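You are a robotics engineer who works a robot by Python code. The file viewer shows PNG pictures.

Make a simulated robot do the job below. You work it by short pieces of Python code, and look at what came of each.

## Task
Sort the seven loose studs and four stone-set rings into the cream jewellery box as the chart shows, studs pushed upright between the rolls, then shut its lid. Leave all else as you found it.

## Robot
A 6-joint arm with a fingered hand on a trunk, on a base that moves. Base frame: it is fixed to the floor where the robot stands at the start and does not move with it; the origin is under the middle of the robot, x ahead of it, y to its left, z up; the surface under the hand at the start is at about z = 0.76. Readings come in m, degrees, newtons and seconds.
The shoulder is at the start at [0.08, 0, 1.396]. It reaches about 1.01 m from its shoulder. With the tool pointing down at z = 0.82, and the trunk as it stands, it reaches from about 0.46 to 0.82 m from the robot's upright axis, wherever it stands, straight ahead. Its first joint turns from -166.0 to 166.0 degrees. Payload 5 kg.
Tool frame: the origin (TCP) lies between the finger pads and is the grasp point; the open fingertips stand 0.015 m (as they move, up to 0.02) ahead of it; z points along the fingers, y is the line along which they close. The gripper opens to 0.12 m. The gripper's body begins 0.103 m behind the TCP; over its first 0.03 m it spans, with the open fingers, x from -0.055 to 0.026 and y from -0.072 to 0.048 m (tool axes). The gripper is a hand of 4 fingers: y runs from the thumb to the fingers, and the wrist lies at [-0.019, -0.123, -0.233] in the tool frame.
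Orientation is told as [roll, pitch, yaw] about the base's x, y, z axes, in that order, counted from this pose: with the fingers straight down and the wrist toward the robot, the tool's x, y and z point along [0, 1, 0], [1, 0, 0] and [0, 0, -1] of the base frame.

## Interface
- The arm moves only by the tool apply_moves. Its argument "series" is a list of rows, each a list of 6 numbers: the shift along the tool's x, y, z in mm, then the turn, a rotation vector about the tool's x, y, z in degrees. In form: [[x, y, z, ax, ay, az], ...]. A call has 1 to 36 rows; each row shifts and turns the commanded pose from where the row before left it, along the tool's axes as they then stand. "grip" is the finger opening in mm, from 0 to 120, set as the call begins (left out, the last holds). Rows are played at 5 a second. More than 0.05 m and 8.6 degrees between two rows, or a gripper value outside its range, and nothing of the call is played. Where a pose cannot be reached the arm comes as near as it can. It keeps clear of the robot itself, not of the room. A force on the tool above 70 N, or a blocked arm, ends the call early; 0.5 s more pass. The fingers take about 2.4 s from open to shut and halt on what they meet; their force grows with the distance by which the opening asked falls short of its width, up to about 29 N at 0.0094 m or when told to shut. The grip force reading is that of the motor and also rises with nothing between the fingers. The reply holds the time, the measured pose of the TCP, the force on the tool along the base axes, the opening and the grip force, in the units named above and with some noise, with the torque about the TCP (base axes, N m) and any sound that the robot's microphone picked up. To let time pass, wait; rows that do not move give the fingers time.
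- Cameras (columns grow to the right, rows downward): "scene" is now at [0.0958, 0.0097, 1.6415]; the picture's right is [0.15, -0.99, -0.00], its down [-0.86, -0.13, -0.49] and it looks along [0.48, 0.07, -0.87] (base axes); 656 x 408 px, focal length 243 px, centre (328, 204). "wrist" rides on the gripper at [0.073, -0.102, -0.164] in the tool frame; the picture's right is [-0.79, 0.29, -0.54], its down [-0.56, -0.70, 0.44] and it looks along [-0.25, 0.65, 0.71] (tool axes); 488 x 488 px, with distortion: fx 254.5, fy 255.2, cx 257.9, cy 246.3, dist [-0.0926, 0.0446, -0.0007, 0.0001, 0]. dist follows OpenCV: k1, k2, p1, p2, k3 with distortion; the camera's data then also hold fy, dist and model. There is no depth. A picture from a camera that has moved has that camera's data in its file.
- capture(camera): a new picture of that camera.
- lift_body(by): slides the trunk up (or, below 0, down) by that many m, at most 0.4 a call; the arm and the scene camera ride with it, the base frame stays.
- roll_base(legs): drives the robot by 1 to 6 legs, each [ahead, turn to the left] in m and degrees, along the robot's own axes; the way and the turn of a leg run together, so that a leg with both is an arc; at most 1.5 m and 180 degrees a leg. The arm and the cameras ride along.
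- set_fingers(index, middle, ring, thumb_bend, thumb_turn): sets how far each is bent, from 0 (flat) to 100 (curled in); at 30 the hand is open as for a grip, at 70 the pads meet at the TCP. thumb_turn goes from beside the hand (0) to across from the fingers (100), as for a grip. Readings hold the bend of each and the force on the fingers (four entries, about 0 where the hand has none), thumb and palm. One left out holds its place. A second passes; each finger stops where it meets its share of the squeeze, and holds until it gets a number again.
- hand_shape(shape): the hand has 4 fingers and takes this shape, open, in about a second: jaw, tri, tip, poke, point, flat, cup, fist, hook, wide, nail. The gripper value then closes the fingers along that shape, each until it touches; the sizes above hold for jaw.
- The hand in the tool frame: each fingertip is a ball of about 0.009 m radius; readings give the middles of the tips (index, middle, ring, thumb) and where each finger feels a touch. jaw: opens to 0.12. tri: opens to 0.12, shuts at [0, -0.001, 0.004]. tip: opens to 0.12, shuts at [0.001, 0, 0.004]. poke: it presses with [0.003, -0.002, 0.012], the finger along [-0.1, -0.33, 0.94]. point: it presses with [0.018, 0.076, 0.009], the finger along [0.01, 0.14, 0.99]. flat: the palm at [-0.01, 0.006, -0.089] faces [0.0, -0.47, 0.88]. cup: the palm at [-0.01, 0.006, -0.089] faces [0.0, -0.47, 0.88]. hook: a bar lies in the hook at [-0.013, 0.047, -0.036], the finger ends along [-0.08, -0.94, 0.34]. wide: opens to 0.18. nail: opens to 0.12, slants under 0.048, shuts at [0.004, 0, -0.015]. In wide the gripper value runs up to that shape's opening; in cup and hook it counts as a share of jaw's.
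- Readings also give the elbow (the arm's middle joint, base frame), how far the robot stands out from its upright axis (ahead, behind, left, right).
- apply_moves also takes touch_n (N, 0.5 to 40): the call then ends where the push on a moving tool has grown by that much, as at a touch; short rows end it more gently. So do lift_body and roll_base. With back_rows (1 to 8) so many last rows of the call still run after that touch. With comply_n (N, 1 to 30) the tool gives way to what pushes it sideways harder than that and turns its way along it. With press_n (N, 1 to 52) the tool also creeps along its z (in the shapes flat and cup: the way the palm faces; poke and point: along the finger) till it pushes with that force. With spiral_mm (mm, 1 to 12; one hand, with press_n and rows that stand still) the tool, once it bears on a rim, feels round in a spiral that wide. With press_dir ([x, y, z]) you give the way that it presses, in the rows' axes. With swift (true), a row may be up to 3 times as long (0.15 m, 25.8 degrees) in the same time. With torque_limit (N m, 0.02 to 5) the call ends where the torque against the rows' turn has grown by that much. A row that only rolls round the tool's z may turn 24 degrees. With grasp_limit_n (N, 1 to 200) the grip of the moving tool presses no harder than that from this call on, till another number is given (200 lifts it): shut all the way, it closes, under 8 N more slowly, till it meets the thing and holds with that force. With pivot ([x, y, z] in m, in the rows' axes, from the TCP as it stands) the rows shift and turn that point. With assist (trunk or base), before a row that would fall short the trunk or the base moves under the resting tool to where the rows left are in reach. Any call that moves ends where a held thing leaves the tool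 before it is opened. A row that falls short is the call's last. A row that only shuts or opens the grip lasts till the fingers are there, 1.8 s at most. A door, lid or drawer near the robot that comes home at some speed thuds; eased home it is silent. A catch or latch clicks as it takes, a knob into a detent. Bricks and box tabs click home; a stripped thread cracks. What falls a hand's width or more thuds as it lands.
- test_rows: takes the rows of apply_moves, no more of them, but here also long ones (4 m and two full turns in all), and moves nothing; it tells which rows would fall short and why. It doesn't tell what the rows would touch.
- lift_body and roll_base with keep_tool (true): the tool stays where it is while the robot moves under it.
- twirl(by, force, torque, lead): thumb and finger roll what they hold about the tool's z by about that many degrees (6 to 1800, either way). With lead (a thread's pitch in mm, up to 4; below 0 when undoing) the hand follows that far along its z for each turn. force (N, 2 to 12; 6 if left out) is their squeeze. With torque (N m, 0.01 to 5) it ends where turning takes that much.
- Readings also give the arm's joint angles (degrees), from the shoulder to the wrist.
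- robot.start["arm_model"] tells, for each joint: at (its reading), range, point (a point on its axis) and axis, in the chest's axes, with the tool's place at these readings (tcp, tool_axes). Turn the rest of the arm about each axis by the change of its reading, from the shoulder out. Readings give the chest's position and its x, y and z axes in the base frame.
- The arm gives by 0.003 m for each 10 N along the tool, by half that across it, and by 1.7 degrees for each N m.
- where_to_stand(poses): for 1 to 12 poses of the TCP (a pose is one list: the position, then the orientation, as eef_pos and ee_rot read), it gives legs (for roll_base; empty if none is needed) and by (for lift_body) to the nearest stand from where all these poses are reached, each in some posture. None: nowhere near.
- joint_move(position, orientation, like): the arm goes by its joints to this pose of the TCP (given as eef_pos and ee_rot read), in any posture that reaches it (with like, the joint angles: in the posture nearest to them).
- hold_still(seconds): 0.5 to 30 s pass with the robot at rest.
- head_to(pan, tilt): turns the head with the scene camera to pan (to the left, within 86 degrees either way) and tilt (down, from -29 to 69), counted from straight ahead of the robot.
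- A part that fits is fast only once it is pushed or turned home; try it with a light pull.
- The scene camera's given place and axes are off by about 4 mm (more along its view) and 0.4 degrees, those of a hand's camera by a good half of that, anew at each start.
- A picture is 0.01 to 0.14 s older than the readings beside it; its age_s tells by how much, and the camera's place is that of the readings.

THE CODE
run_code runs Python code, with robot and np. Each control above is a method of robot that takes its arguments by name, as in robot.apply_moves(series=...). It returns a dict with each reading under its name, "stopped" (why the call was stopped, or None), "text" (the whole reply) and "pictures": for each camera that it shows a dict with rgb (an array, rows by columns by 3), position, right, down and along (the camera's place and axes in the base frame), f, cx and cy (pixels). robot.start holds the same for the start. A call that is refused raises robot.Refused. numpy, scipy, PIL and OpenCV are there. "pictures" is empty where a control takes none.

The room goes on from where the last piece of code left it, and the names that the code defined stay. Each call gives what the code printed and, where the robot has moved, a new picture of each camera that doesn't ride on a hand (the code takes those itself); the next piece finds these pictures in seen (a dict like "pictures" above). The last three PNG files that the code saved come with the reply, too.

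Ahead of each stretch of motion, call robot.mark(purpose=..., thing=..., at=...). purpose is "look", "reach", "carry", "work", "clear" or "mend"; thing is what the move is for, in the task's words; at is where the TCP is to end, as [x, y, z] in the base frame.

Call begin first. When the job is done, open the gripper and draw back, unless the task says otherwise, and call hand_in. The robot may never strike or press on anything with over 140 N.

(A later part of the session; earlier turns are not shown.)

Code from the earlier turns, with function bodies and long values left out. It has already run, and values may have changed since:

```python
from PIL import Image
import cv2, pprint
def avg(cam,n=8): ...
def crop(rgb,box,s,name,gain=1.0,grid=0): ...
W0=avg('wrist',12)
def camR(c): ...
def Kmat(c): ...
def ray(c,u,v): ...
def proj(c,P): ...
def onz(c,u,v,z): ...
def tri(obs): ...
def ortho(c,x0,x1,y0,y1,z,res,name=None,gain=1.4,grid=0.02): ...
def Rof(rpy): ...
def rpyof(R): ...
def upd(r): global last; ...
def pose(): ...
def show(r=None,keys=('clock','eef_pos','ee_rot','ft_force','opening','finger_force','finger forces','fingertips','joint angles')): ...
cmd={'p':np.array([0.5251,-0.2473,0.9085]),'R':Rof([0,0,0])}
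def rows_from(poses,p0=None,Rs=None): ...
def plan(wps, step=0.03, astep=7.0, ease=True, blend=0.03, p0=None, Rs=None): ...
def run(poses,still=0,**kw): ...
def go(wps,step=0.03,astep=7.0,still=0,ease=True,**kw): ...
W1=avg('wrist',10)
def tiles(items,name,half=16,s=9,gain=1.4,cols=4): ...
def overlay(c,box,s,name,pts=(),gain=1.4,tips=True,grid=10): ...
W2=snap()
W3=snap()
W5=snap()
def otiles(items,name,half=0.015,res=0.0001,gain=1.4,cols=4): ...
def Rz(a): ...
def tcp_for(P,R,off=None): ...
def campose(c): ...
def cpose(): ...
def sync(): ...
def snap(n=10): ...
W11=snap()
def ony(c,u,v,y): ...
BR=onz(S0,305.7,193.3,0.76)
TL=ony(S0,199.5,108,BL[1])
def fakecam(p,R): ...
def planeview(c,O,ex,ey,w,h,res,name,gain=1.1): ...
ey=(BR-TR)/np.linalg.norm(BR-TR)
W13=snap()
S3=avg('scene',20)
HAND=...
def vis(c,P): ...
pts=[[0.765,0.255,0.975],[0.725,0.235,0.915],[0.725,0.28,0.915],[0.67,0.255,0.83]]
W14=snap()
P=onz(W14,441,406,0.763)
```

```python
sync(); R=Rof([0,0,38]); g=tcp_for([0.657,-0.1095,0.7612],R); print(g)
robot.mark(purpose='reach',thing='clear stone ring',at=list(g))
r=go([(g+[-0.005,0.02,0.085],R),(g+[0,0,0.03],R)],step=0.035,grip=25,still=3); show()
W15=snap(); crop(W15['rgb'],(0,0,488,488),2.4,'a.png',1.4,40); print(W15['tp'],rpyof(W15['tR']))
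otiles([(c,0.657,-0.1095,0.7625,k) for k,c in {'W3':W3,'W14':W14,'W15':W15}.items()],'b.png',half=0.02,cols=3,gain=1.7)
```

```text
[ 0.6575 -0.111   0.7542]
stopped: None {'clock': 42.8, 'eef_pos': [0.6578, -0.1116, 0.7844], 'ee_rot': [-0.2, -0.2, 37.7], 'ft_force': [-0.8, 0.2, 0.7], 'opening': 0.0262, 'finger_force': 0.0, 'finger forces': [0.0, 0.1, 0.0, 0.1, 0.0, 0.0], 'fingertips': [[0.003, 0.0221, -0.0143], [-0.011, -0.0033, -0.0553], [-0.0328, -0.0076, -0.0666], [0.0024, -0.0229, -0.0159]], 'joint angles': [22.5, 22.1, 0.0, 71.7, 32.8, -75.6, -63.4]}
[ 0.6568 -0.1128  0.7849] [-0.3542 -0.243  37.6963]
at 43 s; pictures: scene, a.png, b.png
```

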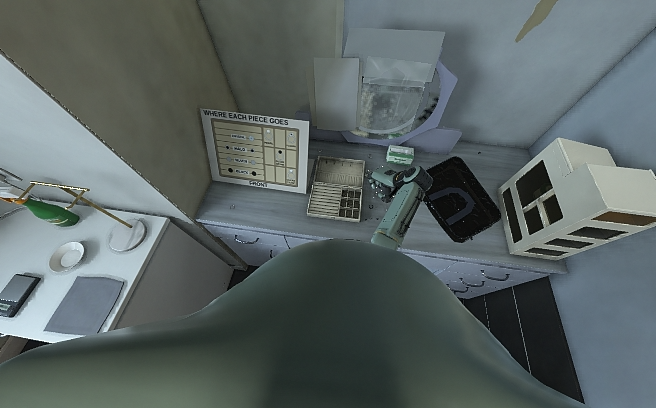

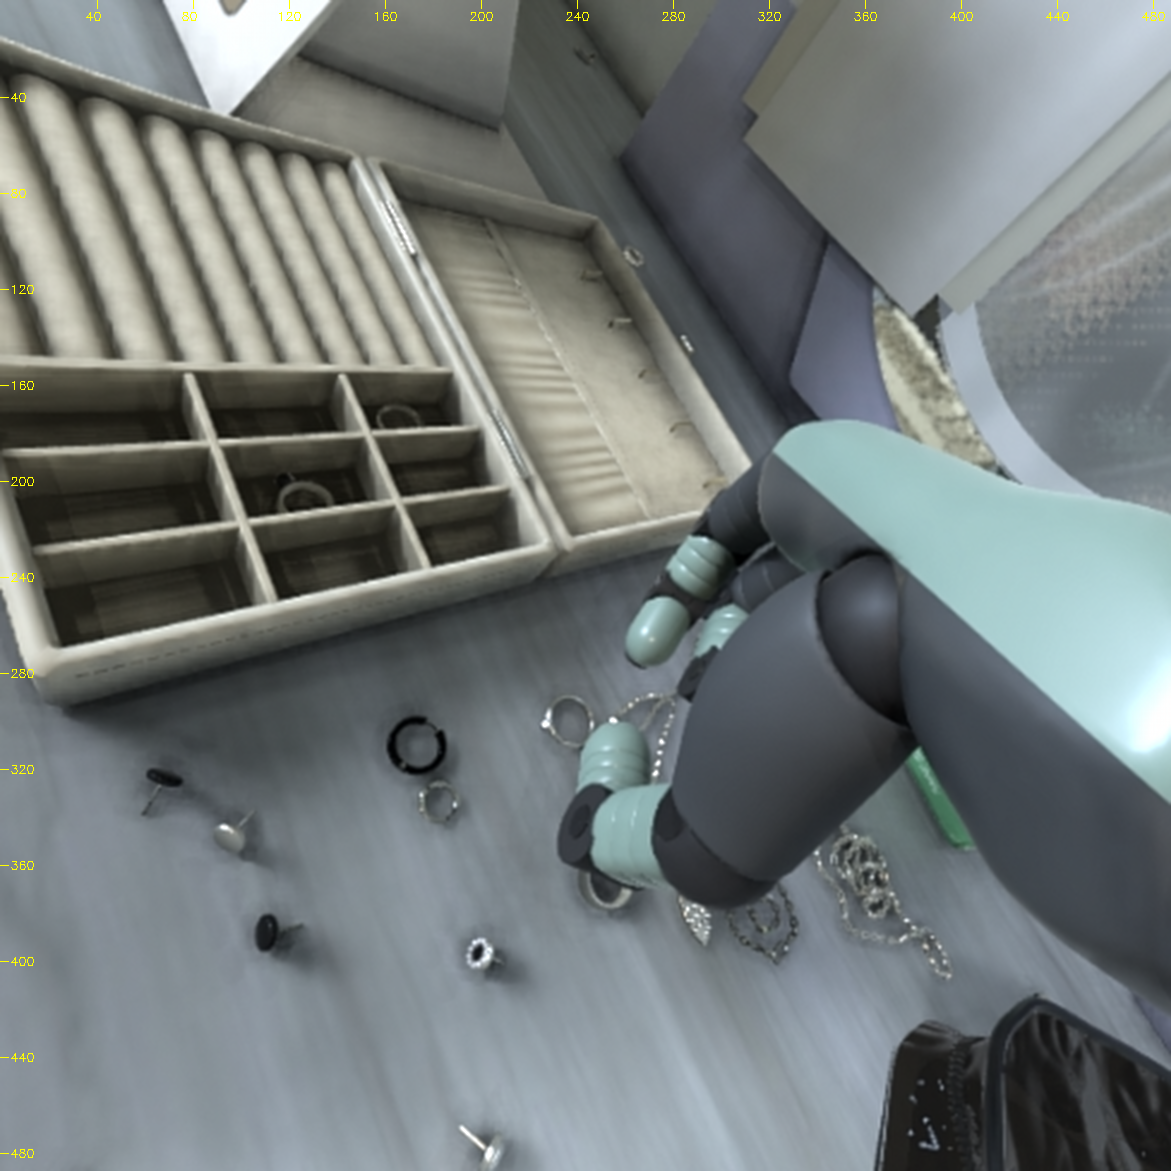

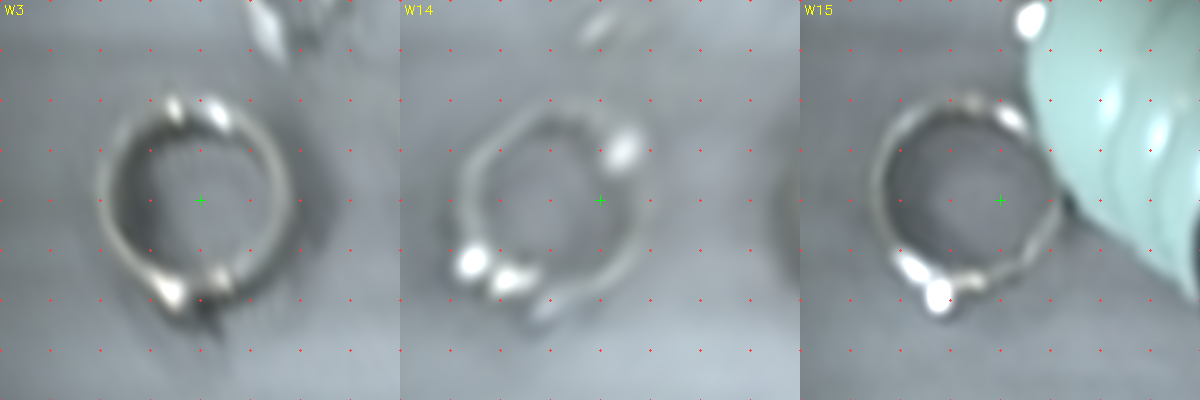

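```python
print(onz(W15,243.5,23,0.762))
def tiles2(items,name,half=12,s=16,cols=3):
    T=[]
    for c,u,v,lab in items:
        a=cv2.getRectSubPix(np.asarray(c['rgb'],np.float32),(2*half+1,2*half+1),(float(round(u)),float(round(v))))
        m=np.median(a); a=np.clip((cv2.resize(a,None,fx=s,fy=s,interpolation=cv2.INTER_LANCZOS4)-m)*(1.8*130/m)+130,0,255).astype(np.uint8).copy()
        cv2.putText(a,'%s %d,%d'%(lab,round(u),round(v)),(4,14),0,0.45,(255,255,0),1); T.append(a)
    while len(T)%cols: T.append(np.zeros_like(T[0]))
    Image.fromarray(np.vstack([np.hstack(T[i:i+cols]) for i in range(0,len(T),cols)])).save(name)
W15=snap(30)
tiles2([(W15,243,23,'new'),(W15,232,301,'r1'),(W15,263,107,'back'),(W15,182,334,'smallhoop'),(W15,200,397,'halo?'),(W13,229,306,'left')],'a.png')
```

```text
[0.9898 0.4513 0.762 ]
at 43 s; pictures: a.png
```

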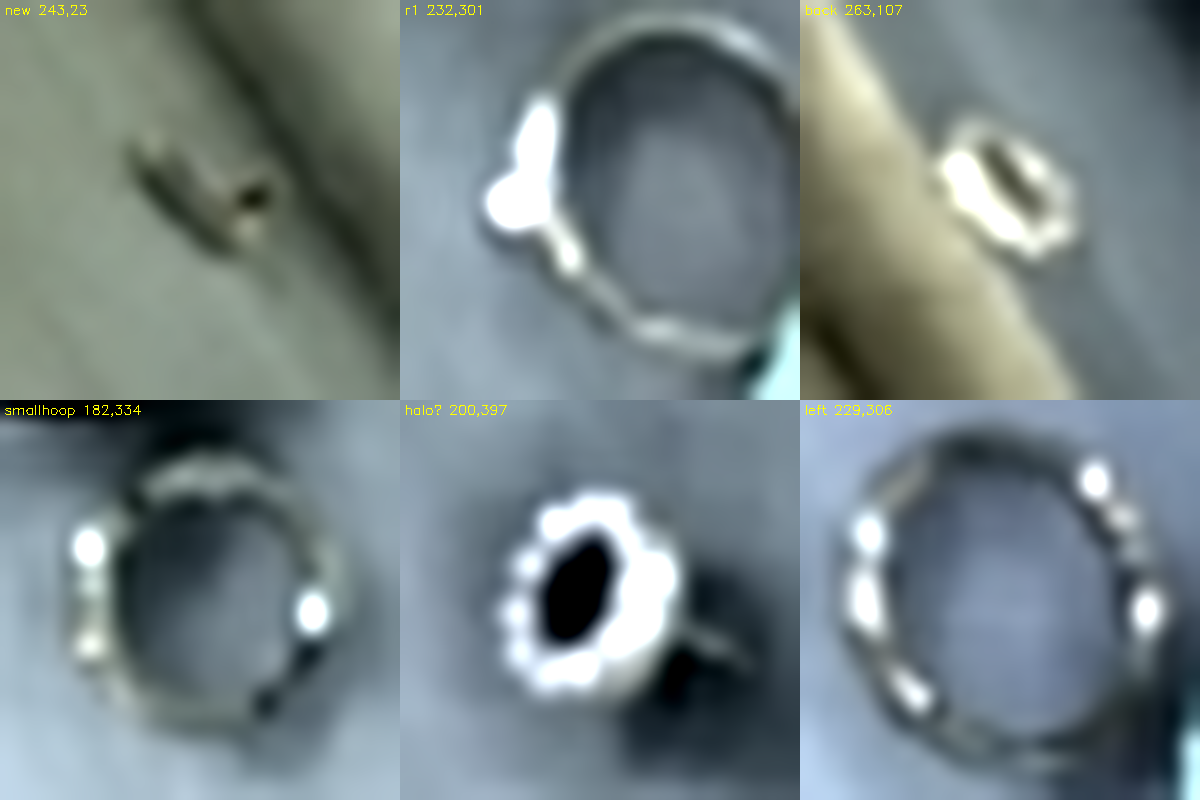

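```python
def pick_flat(P,yaw):
    sync(); R=Rof([0,0,yaw]); g=tcp_for([P[0],P[1],0.7612],R)
    r=go([(g+[0,0,0.010],R),(g+[0,0,0.0005],R)],step=0.008,ease=False,still=1); show(); print(cpose()[0],g)
    r=run([],still=3,grip=0,grasp_limit_n=5,press_n=3); show(); print(r.get('touch'),cmd['p'])
OFF=np.array([0.002,0.0008,-0.007])
pick_flat([0.6579,-0.1064],38)
W16=snap(); overlay(W16,(205,230,325,380),7,'a.png',tips=False)
otiles([(W16,0.6579,-0.1064,0.762,'W16')],'b.png',cols=1,half=0.02)
```

```text
stopped: None {'clock': 44.2, 'eef_pos': [0.6605, -0.1069, 0.7561], 'ee_rot': [0.0, 0.2, 38.2], 'ft_force': [-0.4, -0.3, 0.8], 'opening': 0.0261, 'finger_force': 0.0, 'finger forces': [0.2, 0.0, 0.0, 0.1, 0.0, 0.0], 'fingertips': [[0.003, 0.0221, -0.0143], [-0.011, -0.0033, -0.0553], [-0.0328, -0.0076, -0.0666], [0.0024, -0.0229, -0.0159]], 'joint angles': [21.8, 23.1, 0.0, 65.3, 33.3, -71.2, -66.1]}
[ 0.6592 -0.1087  0.7547] [ 0.6585 -0.1085  0.7542]
stopped: None {'clock': 46.3, 'eef_pos': [0.6609, -0.1076, 0.7545], 'ee_rot': [0.0, 0.2, 38.2], 'ft_force': [-0.6, 0.9, 5.3], 'opening': 0.0109, 'finger_force': 4.9, 'finger forces': [7.5, 0.0, 0.1, 0.1, 6.0, 0.0], 'fingertips': [[0.005, 0.0129, -0.0148], [-0.0109, -0.0043, -0.0662], [-0.0329, -0.0062, -0.0759], [0.0033, -0.0194, -0.0161]], 'joint angles': [21.8, 23.2, 0.0, 65.0, 33.4, -71.0, -66.3]}
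[[0.0046, 0.0074, -0.0068], None, None, [0.0021, -0.0132, -0.0071]] [ 0.659  -0.1089  0.7541]
at 46 s; pictures: scene, a.png, b.png
```

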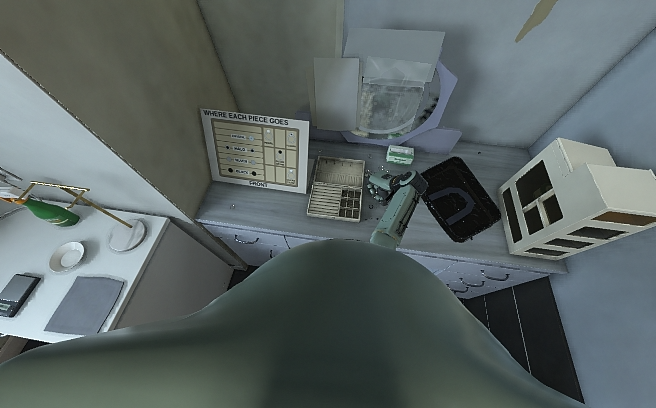

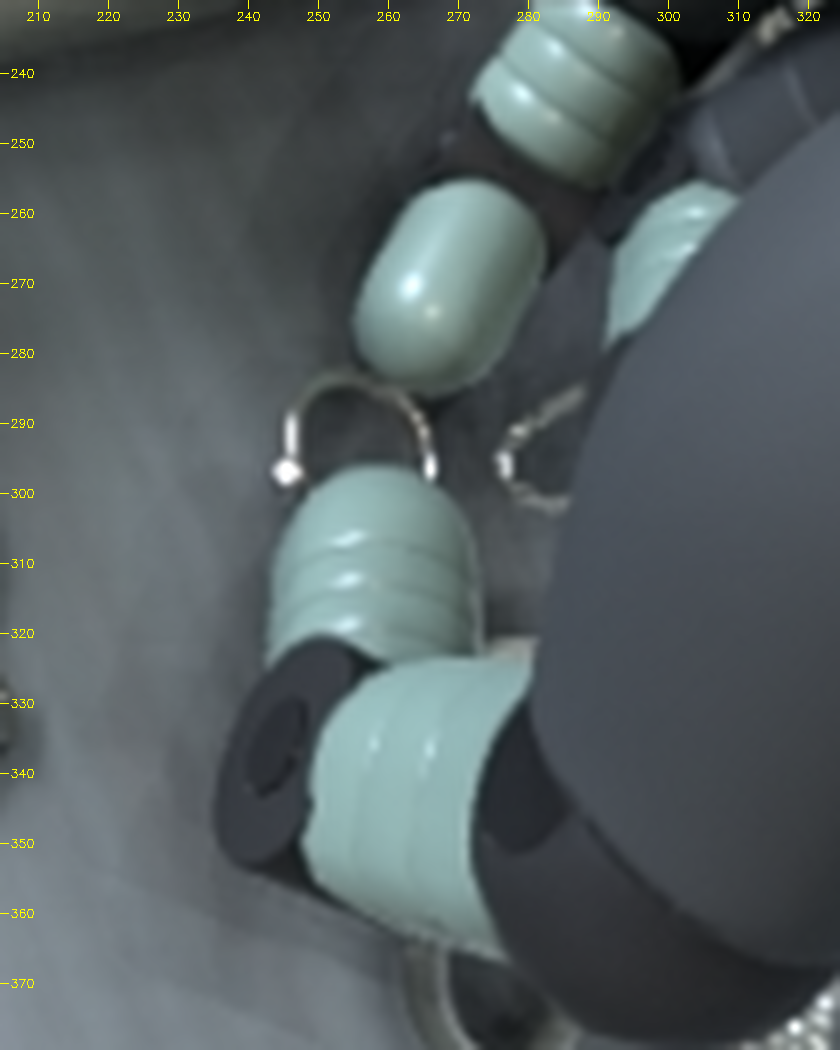

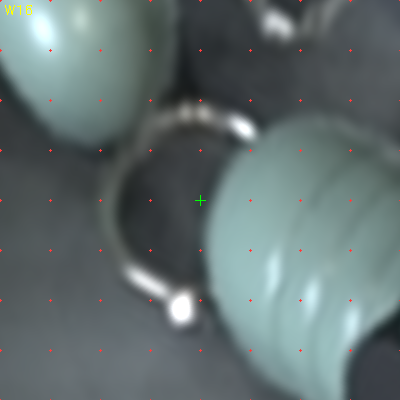

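```python
robot.mark(purpose='carry',thing='clear stone ring',at=[0.551,-0.0378,0.779])
R=cmd['R']; p=cmd['p'].copy(); R2=Rof([0,0,0])
ps=[(p+[0,0,0.008],R),(p+[0,0,0.018],R)]
ps+=plan([(p+[-0.01,0.005,0.05],Rof([0,0,32])),([0.556,-0.042,0.812],R2),([0.551,-0.0378,0.792],R2)],step=0.03,p0=ps[-1][0],Rs=R)
r=run(ps,still=3); show(); print(r.get('touch'))
W17=snap(); print(W17['tp'],rpyof(W17['tR'])); overlay(W17,(190,230,330,380),7,'a.png',tips=False)
ortho(W17,0.50,0.68,-0.07,0.17,0.7818,0.0002,'b.png',gain=1.2,grid=0.01);
```

```text
stopped: None {'clock': 49.0, 'eef_pos': [0.5519, -0.0374, 0.7908], 'ee_rot': [-0.1, 0.1, 0.2], 'ft_force': [0.6, 0.3, 0.5], 'opening': 0.0104, 'finger_force': 5.3, 'finger forces': [4.3, 0.0, 0.0, 0.0, 4.4, 0.1], 'fingertips': [[0.0055, 0.0129, -0.0135], [-0.0109, -0.0043, -0.0662], [-0.0329, -0.0062, -0.0759], [0.0033, -0.0194, -0.0161]], 'joint angles': [9.0, -3.5, 0.0, 106.4, 5.8, -66.5, -9.7]}
[[0.0045, 0.0073, -0.0062], None, None, [0.0025, -0.0117, -0.0075]]
[ 0.5519 -0.0361  0.7926] [-0.201   0.153   0.0968]
at 49 s; pictures: scene, a.png, b.png
```

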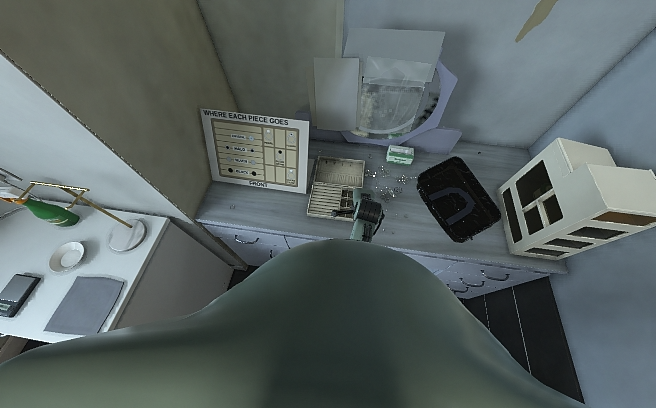

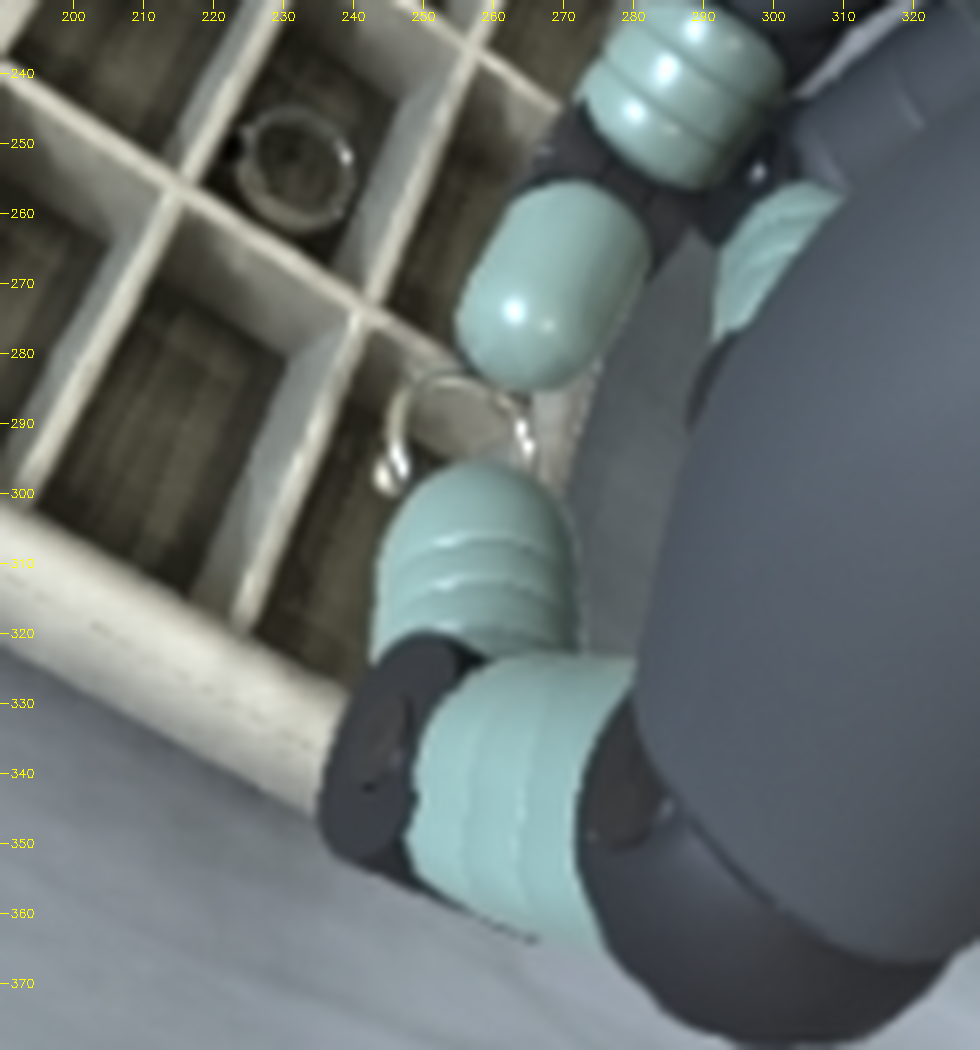

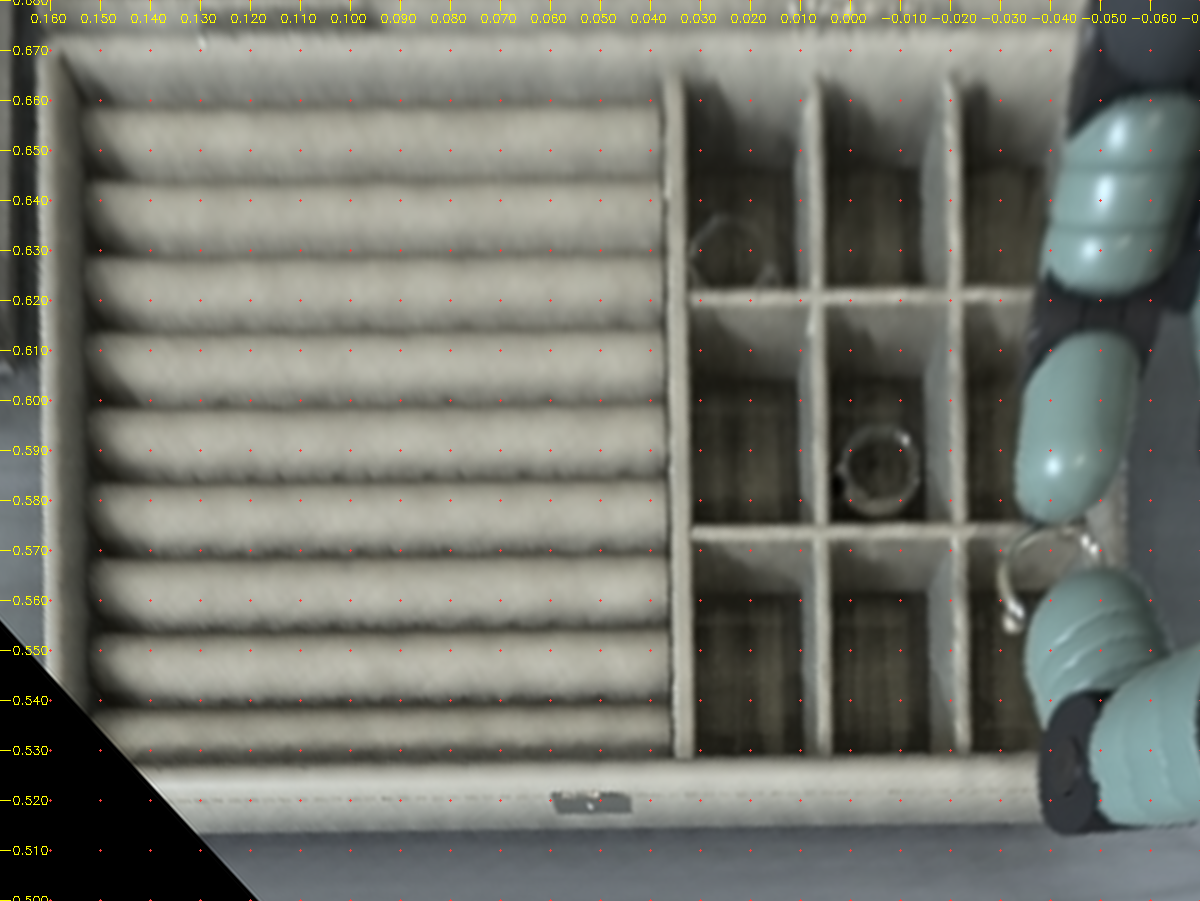

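```python
R=Rof([0,0,0]); d=np.array([0.553,-0.039,0.7805])-W17['tp']; print(d)
r=go([(cmd['p']+d*[1,1,0.5],R),(cmd['p']+d,R)],step=0.004,ease=False,touch_n=2.0,still=1); show(); print(cpose()[0])
Wt=snap(4); overlay(Wt,(190,230,330,380),6,'a.png',tips=False)
```

```text
[ 0.0011 -0.0029 -0.0121]
stopped: None {'clock': 50.2, 'eef_pos': [0.553, -0.037, 0.7796], 'ee_rot': [-0.1, 0.1, 0.2], 'ft_force': [-1.0, -0.7, -0.2], 'opening': 0.0104, 'finger_force': 5.5, 'finger forces': [4.3, 0.0, 0.0, 0.0, 4.3, 0.0], 'fingertips': [[0.0055, 0.0129, -0.0135], [-0.0109, -0.0043, -0.0662], [-0.0329, -0.0062, -0.0759], [0.0033, -0.0194, -0.0161]], 'joint angles': [9.4, -3.4, 0.0, 104.2, 6.2, -64.4, -10.4]}
[ 0.5531 -0.0387  0.7803]
at 50 s; pictures: scene, a.png
```

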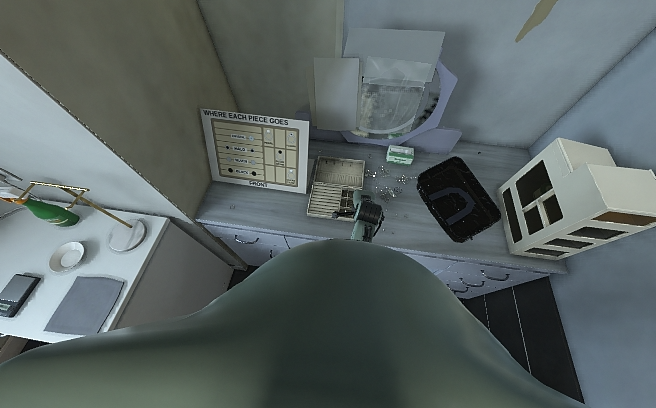

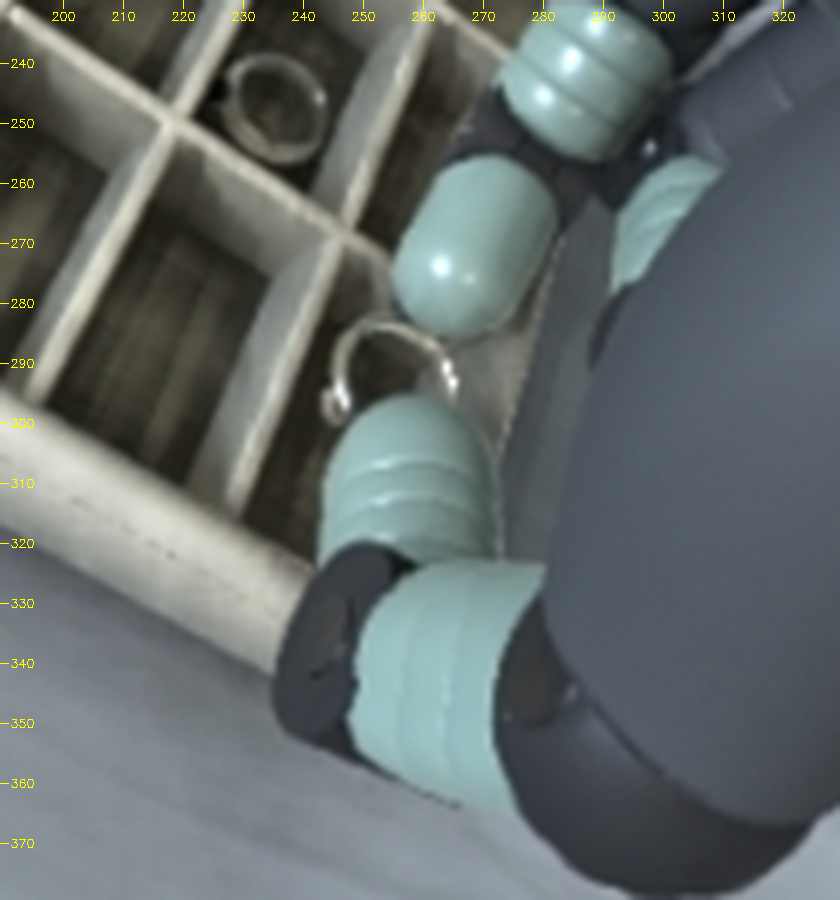

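```python
print('bag corner',tri([(S3,418,176),(W14,445,421),(W15,431,415),(W2,320,153),(W1,300,170)]))
print('tissue top fl',tri([(W1,259,73),(W2,271,53),(W0,247,129),(S3,389.5,144.5)]))
print('mirror base r',onz(S3,448,154,0.76),onz(S3,461,140,0.76),onz(S3,348,142,0.76),onz(S3,528,148,0.76),onz(S3,396,146,0.76))
print('mirror left foot',onz(W15,259,66,0.76),onz(W5,149,45,0.76), 'wall',onz(W15,250,25,0.76),onz(W15,268,48,0.76))
print('chart stand',onz(W15,208,53,0.762),onz(W15,124,24,0.762),onz(W5,169,124,0.762),onz(W5,109,78,0.762))
crop(S3['rgb'],(180,0,520,200),3.6,'a.png',1.4,20)
crop(W15['rgb'],(60,0,400,180),3.6,'b.png',1.6,20)
```

```text
bag corner (array([ 0.7576, -0.2786,  0.8069]), [array([ 0.5, -1.7]), array([0.1, 3.5]), array([-4.1,  2.3]), array([-2. , -0.9]), array([-0.2, -1.4])])
tissue top fl (array([ 0.9091, -0.1547,  0.8076]), [array([-1. , -0.7]), array([-1.4,  0. ]), array([0.8, 0.2]), array([ 0.5, -0.1])])
mirror base r [ 0.9352 -0.4359  0.76  ] [ 1.0355 -0.5068  0.76  ] [0.9406 0.0381 0.76  ] [ 1.0301 -0.8179  0.76  ] [ 0.9492 -0.193   0.76  ]
mirror left foot [0.9418 0.2948 0.76  ] [0.9427 0.2937 0.76  ] wall [1.0201 0.4653 0.76  ] [1.0339 0.3919 0.76  ]
chart stand [0.807 0.27  0.762] [0.678  0.2647 0.762 ] [0.8146 0.1806 0.762 ] [0.8148 0.2656 0.762 ]
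at 50 s; pictures: a.png, b.png
```

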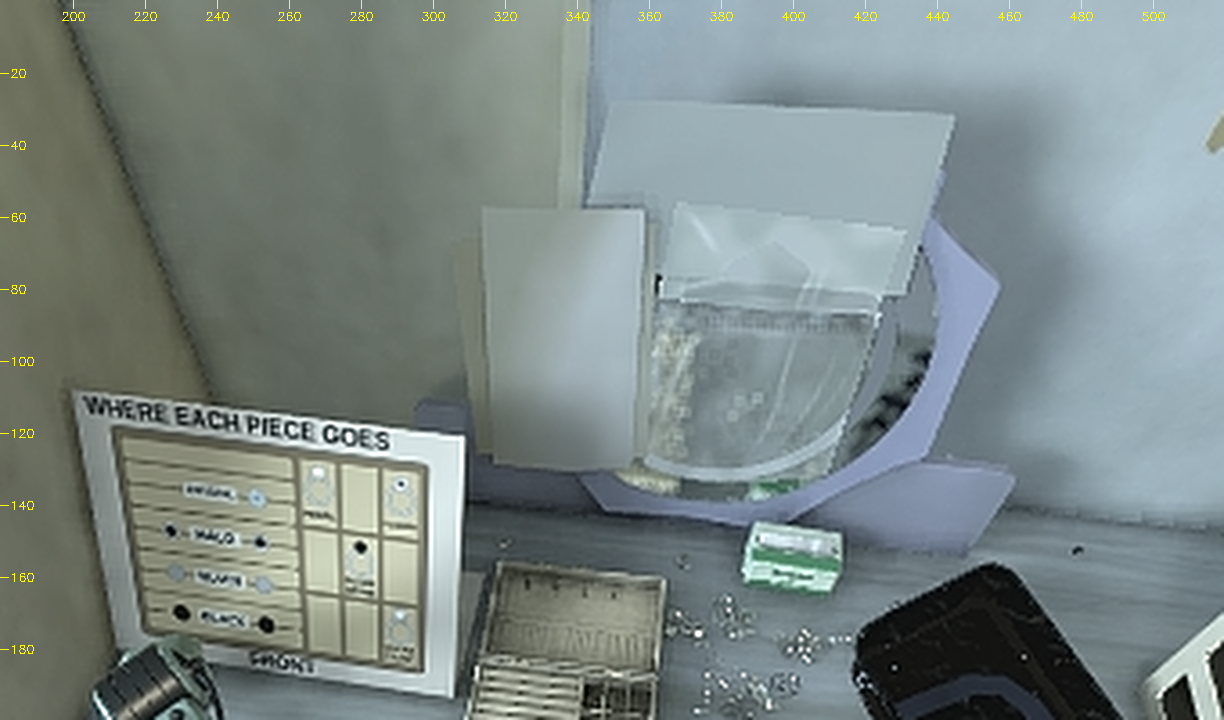

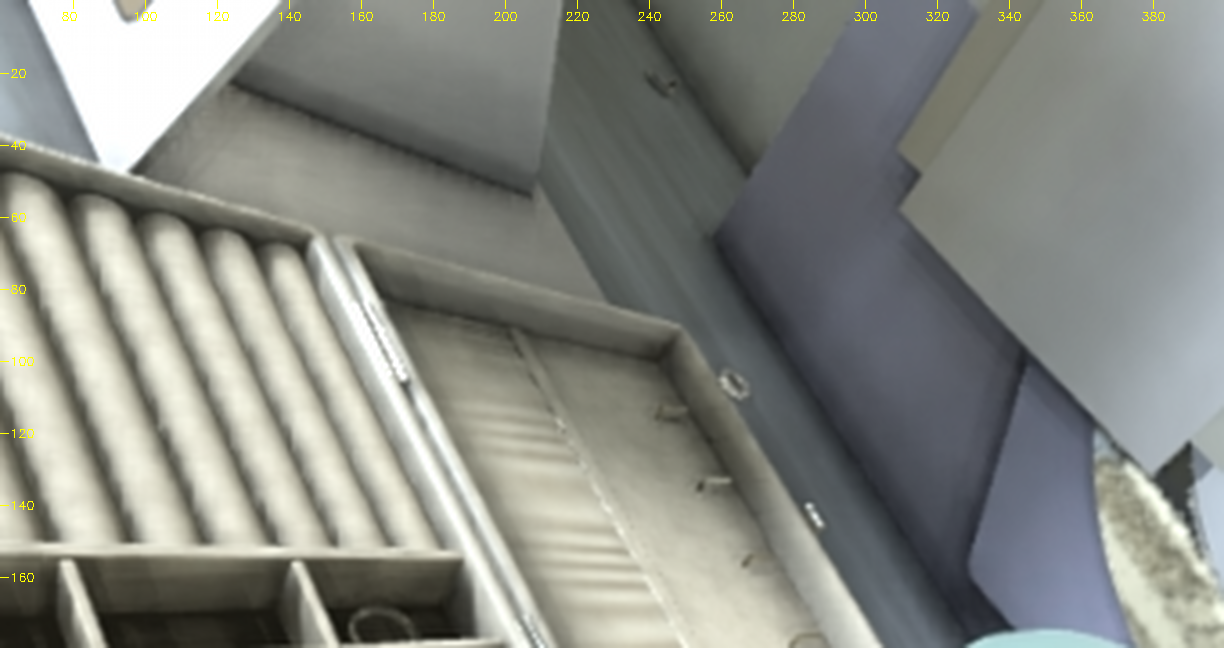

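```python
X1=np.array([0.838,-0.340,0.763]); X2=np.array([0.99,0.451,0.763])
res=[]
for x in np.arange(0.68,0.82,0.02):
  for y in np.arange(-0.42,-0.2,0.02):
    for yaw in (-50,-40,-30,-20,-10):
      for pit in (0,-15):
        R=Rz(yaw)@Rof([0,pit,0]); c=fakecam(np.array([x,y,0.835]),R)
        n=(c['position'][:2]-[0.758,-0.279])@[0.81,0.58]
        if n>-0.05 and vis(c,X1) and vis(c,X1+[0.01,0,0]) and vis(c,X1+[0,-0.015,0]): res.append((np.linalg.norm(c['position']-X1),x,y,yaw,pit,np.hypot(x,y),*proj(c,X1)[0]))
res=np.array(sorted(res)); print(res[res[:,5]<0.86][:12])
def test(wps):
    rows=rows_from([(np.array(p,float),R) for p,R in wps]); return robot.test_rows(series=rows)['text']
print(test([([0.56,-0.05,0.83],Rof([0,0,0])),([0.76,-0.36,0.835],Rof([0,0,-40]))]))
```

```text
[[  0.2522   0.76    -0.4    -50.     -15.       0.8588 118.0048 279.4148]
 [  0.2553   0.74    -0.42   -50.     -15.       0.8509  86.6517 263.6005]
 [  0.2603   0.76    -0.38   -50.     -15.       0.8497 139.6201 275.8958]
 [  0.2605   0.76    -0.4    -50.       0.       0.8588 130.4001 264.1481]
 [  0.2618   0.74    -0.4    -50.     -15.       0.8412 110.9178 260.9691]
 [  0.2619   0.78    -0.36   -50.     -15.       0.8591 166.7269 289.844 ]
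 [  0.2621   0.76    -0.4    -40.     -15.       0.8588 130.4775 268.591 ]
 [  0.2639   0.74    -0.42   -50.       0.       0.8509 101.1184 249.0758]
 [  0.2661   0.76    -0.38   -50.       0.       0.8497 151.4606 259.6632]
 [  0.2673   0.78    -0.36   -50.       0.       0.8591 177.385  273.2743]
 [  0.2676   0.76    -0.4    -40.       0.       0.8588 142.8626 252.3635]
 [  0.2679   0.74    -0.4    -50.       0.       0.8412 124.1795 245.2134]]
every row is in reach
fingertips at the last pose, as now bent (base frame): [[0.774, -0.363, 0.847], [0.751, -0.364, 0.9], [0.735, -0.38, 0.909], [0.748, -0.344, 0.849]]
at 50 s; pictures: scene
```

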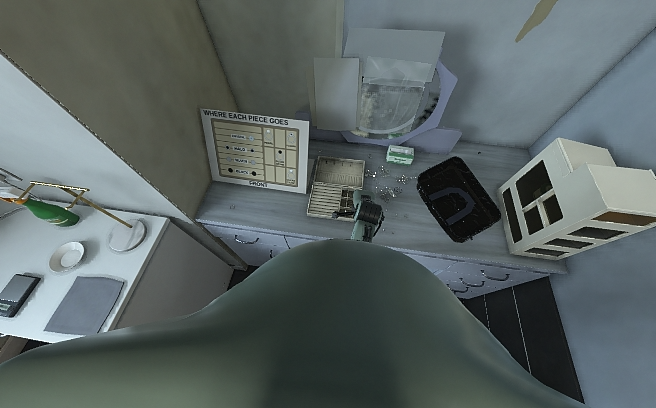

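```python
robot.mark(purpose='look',thing='flower ring and clear stone ring',at=[0.76,-0.35,0.85])
R=Rz(-38)@Rof([0,-12,0])
r=go([(cmd['p']+[0,0,0.03],Rof([0,0,0])),([0.62,-0.14,0.86],Rof([0,0,-10])),([0.76,-0.35,0.85],R)],step=0.035,still=2); show()
W18=snap(16); crop(W18['rgb'],(0,0,488,488),2.4,'a.png',1.4,40)
uv=proj(W18,X1)[0]; tiles2([(W18,*uv,'X1'),(W18,250,296,'held')],'b.png',half=16,s=14,cols=2)
```

```text
stopped: None {'clock': 53.6, 'eef_pos': [0.7615, -0.3492, 0.8487], 'ee_rot': [0.0, -11.6, -37.9], 'ft_force': [0.2, -0.2, -0.5], 'opening': 0.01, 'finger_force': 4.7, 'finger forces': [4.4, 0.1, 0.0, 0.0, 4.6, 0.0], 'fingertips': [[0.0047, 0.012, -0.015], [-0.0111, -0.0042, -0.0681], [-0.0329, -0.0062, -0.0759], [0.0033, -0.0194, -0.0161]], 'joint angles': [25.9, 33.4, 0.0, 58.7, -12.8, -44.9, 17.1]}
at 54 s; pictures: scene, a.png, b.png
```

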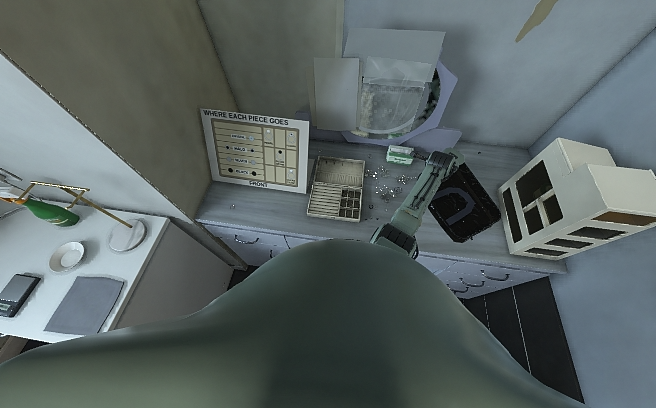

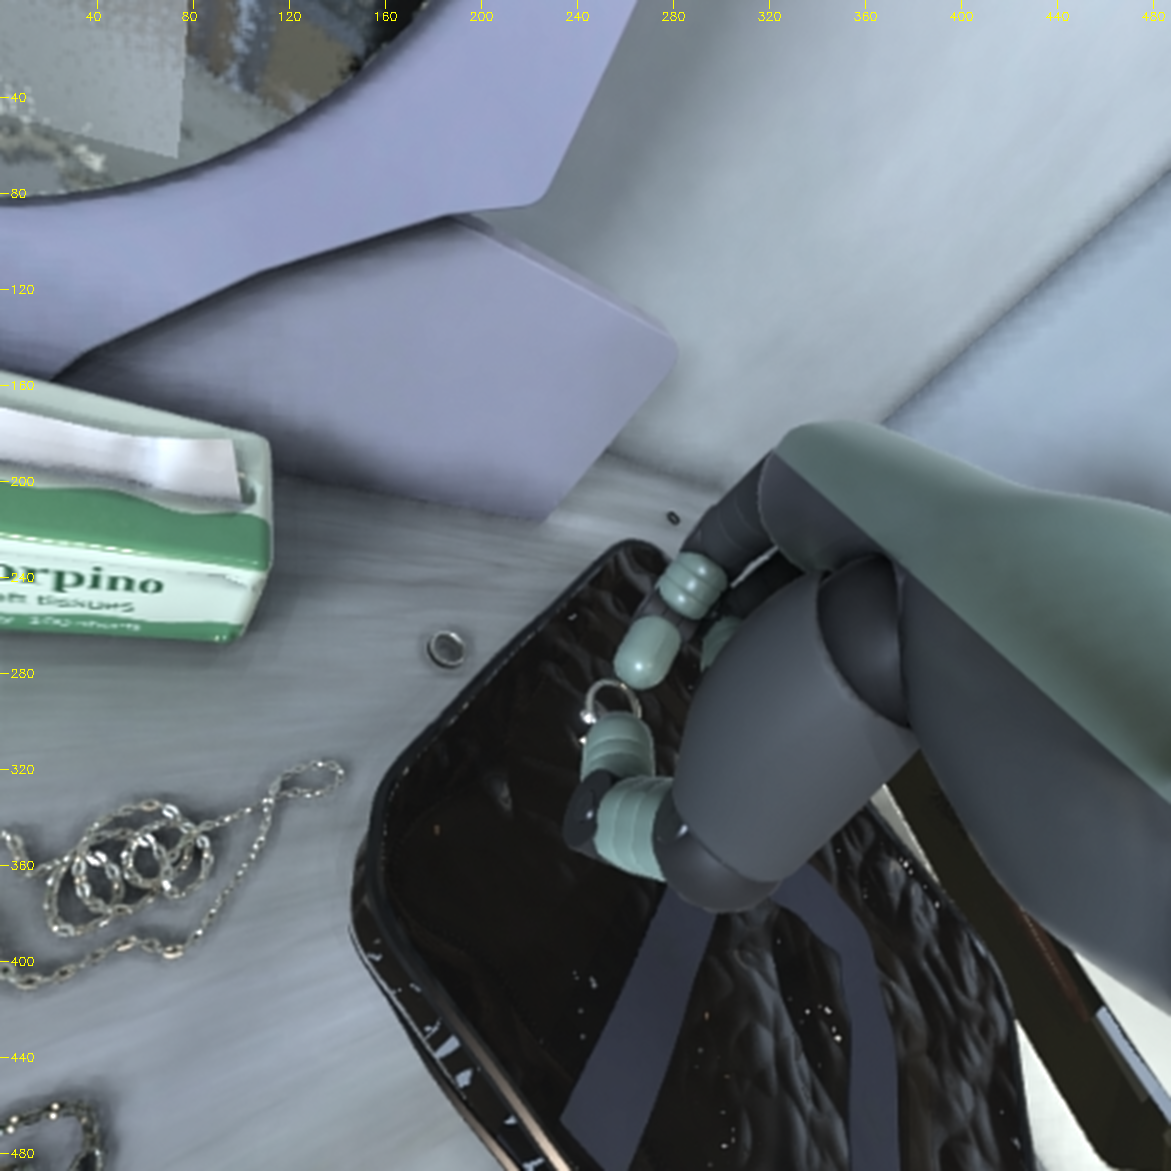

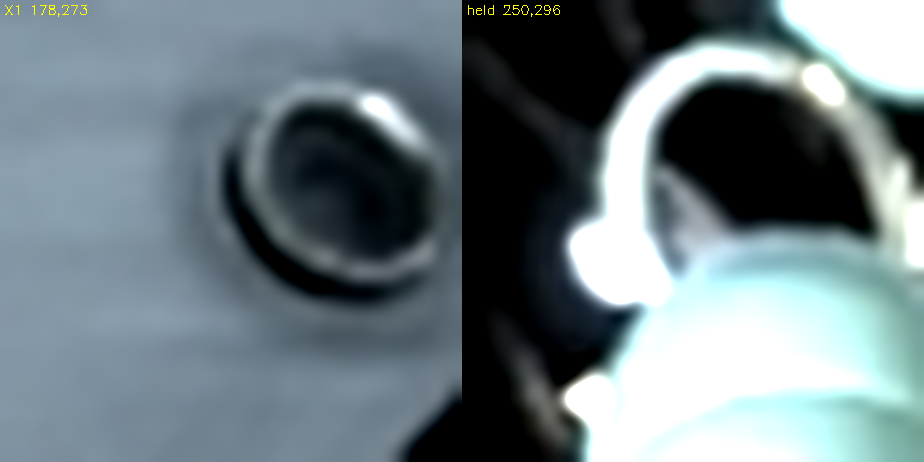

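```python
W18=snap(30)
a=W18['rgb'][275:315,225:275]
def up(a,s=12): return cv2.resize(a.astype(np.float32),None,fx=s,fy=s,interpolation=cv2.INTER_CUBIC)
A=np.hstack([np.clip(up(a)*1.2,0,255),np.clip(up(a)*6,0,255)]).astype(np.uint8); Image.fromarray(A).save('a.png')
tiles2([(W18,280,215,'far')],'b.png',half=12,s=14,cols=1)
print(np.round(W18['rgb'][293:304,236:250,2]).astype(int))
```

```text
[[ 18  19  20  22  24  26  29  43  80 100  84  50  44  52]
 [ 19  20  21  24  26  28  29  42  77 101  86  51  41  51]
 [ 19  20  22  25  27  29  41  58  80 101  87  55  42  48]
 [ 19  20  23  26  28  40  78  90  94 104  87  62  47  55]
 [ 19  21  23  27  29  56 112 105 122 148 114  80  53  59]
 [ 20  21  24  27  30  48  98 139 210 226 146 101  62  53]
 [ 20  22  24  27  30  39  80 150 241 250 159 145  88  64]
 [ 20  21  23  26  29  32  50  98 173 223 155 170 108  80]
 [ 21  20  22  25  28  30  32  47  77  98  78 100  87  82]
 [ 23  22  22  23  26  29  30  31  32  32  53  79  85  86]
 [ 25  25  22  22  25  27  28  29  30  40  70  87  88  89]]
at 54 s; pictures: a.png, b.png
```

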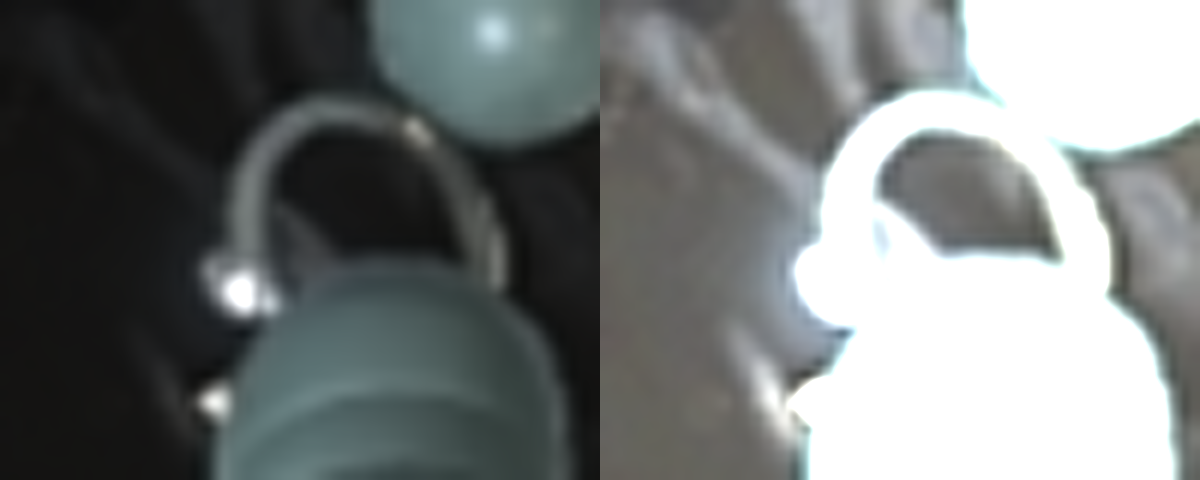

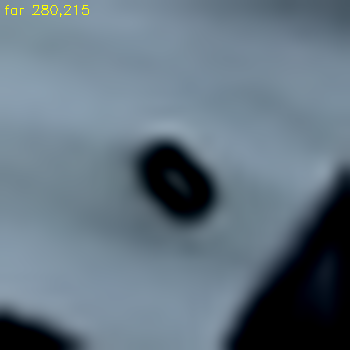

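```python
# rough hand model (tool frame): spheres
HS=[([0.004,0,-0.015],0.02),([0.0,0.035,-0.04],0.025),([0.0,0.045,-0.075],0.028),([0.003,-0.04,-0.04],0.022),([0.0,-0.05,-0.085],0.03),([-0.025,0.02,-0.075],0.04),([-0.015,-0.01,-0.12],0.05),([-0.019,-0.05,-0.16],0.055),([-0.019,-0.09,-0.2],0.06),([-0.019,-0.123,-0.233],0.065),([0.073,-0.102,-0.164],0.028)]
cn=np.cross([0,-1.,0],ey); cn/=np.linalg.norm(cn)
def d_chart(P):
    q=P-BR; s=np.clip(q@(-ey),0,0.30); y=np.clip(P[1],0.185,0.61); C=BR+(-ey)*s; C[1]=y
    d=np.linalg.norm(P-C)
    B=np.clip(P,[0.66,0.265,0.76],[0.815,0.53,0.85])
    return min(d,np.linalg.norm(P-B))
def clear(p,R):
    m=9
    for c,rad in HS:
        P=p+R@np.array(c); m=min(m,d_chart(P)-rad,(0.90 if P[1]<0.31 else 1.02)-P[0]-rad,P[2]-rad-0.80,0.60-P[1]-rad)
    return m
def los(o,X):
    for t in np.linspace(0.02,0.97,60):
        P=o+(X-o)*t
        if d_chart(P)<0.012: return False
        if P[0]>0.925 and P[1]<0.305: return False
    return True
print(tri([(S3,314,57.5),(W14,353,39)]) if 0 else '')
res=[]
for x in np.arange(0.70,0.87,0.02):
  for y in np.arange(0.0,0.16,0.02):
   for z in (0.83,0.87):
    if np.hypot(x,y)>0.87: continue
    for yaw in (10,20,30,40,50,60):
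      for pit in (0,-15):
        R=Rz(yaw)@Rof([0,pit,0]); p=np.array([x,y,z]); c=fakecam(p,R)
        if vis(c,X2) and clear(p,R)>0.02 and los(c['position'],X2):
            q=(X2-c['position'])@camR(c); res.append((q[2],np.linalg.norm(q),x,y,z,yaw,pit,clear(p,R),*proj(c,X2)[0]))
res=np.array(sorted(res,key=lambda r:r[1])); print(res[:12])
```

```text
[[  0.3374   0.5251   0.82     0.04     0.83    10.     -15.       0.0245  36.0569  57.0707]
 [  0.4452   0.5255   0.82     0.1      0.83    30.     -15.       0.0245 162.655  123.6224]
 [  0.4901   0.5264   0.8      0.14     0.83    60.       0.       0.025  295.1851 154.8388]
 [  0.5029   0.5273   0.82     0.14     0.83    50.     -15.       0.0209 232.7247 170.4454]
 [  0.4804   0.5281   0.82     0.12     0.83    40.     -15.       0.024  200.7461 147.1104]
 [  0.4783   0.5303   0.8      0.12     0.83    50.       0.       0.025  266.1125 126.6163]
 [  0.3986   0.5334   0.82     0.06     0.83    20.     -15.       0.0245 107.2694  90.6164]
 [  0.3353   0.5392   0.82     0.02     0.83    10.     -15.       0.0245  22.0079  44.9643]
 [  0.449    0.5393   0.82     0.08     0.83    30.     -15.       0.0245 156.9721 116.573 ]
 [  0.5172   0.5395   0.8      0.14     0.83    50.     -15.       0.0245 240.1788 173.1376]
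 [  0.4989   0.5403   0.8      0.12     0.83    60.       0.       0.025  293.0053 147.6477]
 [  0.3776   0.5409   0.8      0.04     0.83    20.       0.       0.025  128.613   33.0498]]
at 54 s; pictures: none, as the robot has not moved
```

```python
print(tri([(S3,316,127),(W15,310,58),(W5,229,39),(W11,229,26),(W14,315,156)]))
print(tri([(S3,356,130),(W15,380,130),(W5,336,117),(W11,326,104)]))
print(tri([(S3,411,133),(W1,327,51),(W2,346,27),(W0,301,115),(W18,73,65)]))
def onx(c,u,v,x):
    d=ray(c,u,v); o=np.array(c['position']); return o+d*(x-o[0])/d[0]
for uv in [(314,57),(358,58),(349,28),(445,31),(432,80),(457,79)]: print(onx(S3,*uv,0.92))
R=Rz(18)@Rof([0,-15,0]); print(test([([0.72,-0.18,0.85],Rz(-12)@Rof([0,-12,0])),([0.80,0.04,0.84],R)]))
c=fakecam(np.array([0.80,0.04,0.84]),R); print(proj(c,X2),los(c['position'],X2),clear(np.array([0.80,0.04,0.84]),R))
c=fakecam(np.array([0.73,-0.18,0.85]),Rz(-12)@Rof([0,-12,0])); print(proj(c,[0.78,-0.15,0.762]),vis(c,np.array([0.78,-0.15,0.762])))
```

```text
(array([0.9224, 0.1875, 0.8491]), [array([0.3, 0.4]), array([0.6, 0.3]), array([-1.8,  0. ]), array([ 0.8, -0.3]), array([ 0.2, -1. ])])
(array([0.9074, 0.0108, 0.873 ]), [array([-0.8, -0.1]), array([1.2, 0.2]), array([0.1, 1.8]), array([ 0.6, -0. ])])
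(array([ 0.904 , -0.2209,  0.8962]), [array([-0.6, -0.8]), array([ 1.8, -1.5]), array([ 1.7, -2. ]), array([0.2, 2.7]), array([-3.4,  6.6])])
[0.92   0.1816 1.1656]
[0.92   0.0324 1.1749]
[0.92   0.0691 1.2614]
[ 0.92   -0.2101  1.2727]
[ 0.92   -0.2283  1.1223]
[ 0.92   -0.3068  1.1337]
every row is in reach
fingertips at the last pose, as now bent (base frame): [[0.807, 0.048, 0.856], [0.784, 0.024, 0.903], [0.787, 0.002, 0.91], [0.779, 0.037, 0.849]]
[[98.4487 86.2894]] True 0.034488887394335976
[[185.4634 288.5585]] True
at 54 s; pictures: scene
```

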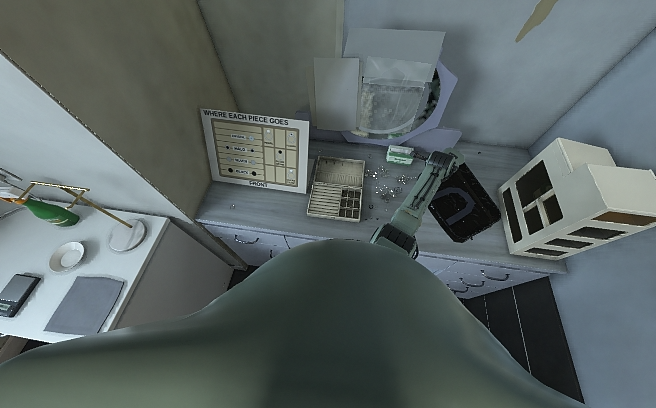

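```python
robot.mark(purpose='look',thing='flower ring',at=[0.80,0.04,0.84])
r=go([([0.745,-0.17,0.84],Rz(-12)@Rof([0,-12,0]))],step=0.035,still=1)
W19=snap(12); crop(W19['rgb'],(0,0,488,488),2.4,'a.png',1.4,40)
R=Rz(18)@Rof([0,-15,0])
r=go([([0.80,0.04,0.84],R)],step=0.035,still=2); show()
W20=snap(24); crop(W20['rgb'],(0,0,488,488),2.4,'b.png',1.4,40)
uv=proj(W20,X2)[0]; tiles2([(W20,*uv,'X2'),(W20,*proj(W20,[0.872,0.167,0.762])[0],'back')],'c.png',half=16,s=14,cols=2)
```

```text
stopped: None {'clock': 57.6, 'eef_pos': [0.8016, 0.0412, 0.8389], 'ee_rot': [0.2, -14.6, 18.1], 'ft_force': [0.0, -0.1, 0.0], 'opening': 0.0094, 'finger_force': 4.5, 'finger forces': [3.8, 0.0, 0.1, 0.1, 3.9, 0.0], 'fingertips': [[0.0043, 0.0126, -0.0135], [-0.0111, -0.0042, -0.0681], [-0.0329, -0.0062, -0.0759], [0.0033, -0.0194, -0.0161]], 'joint angles': [3.4, 26.7, 0.0, 67.0, 23.3, -46.6, -30.0]}
at 58 s; pictures: scene, a.png, b.png, c.png
```

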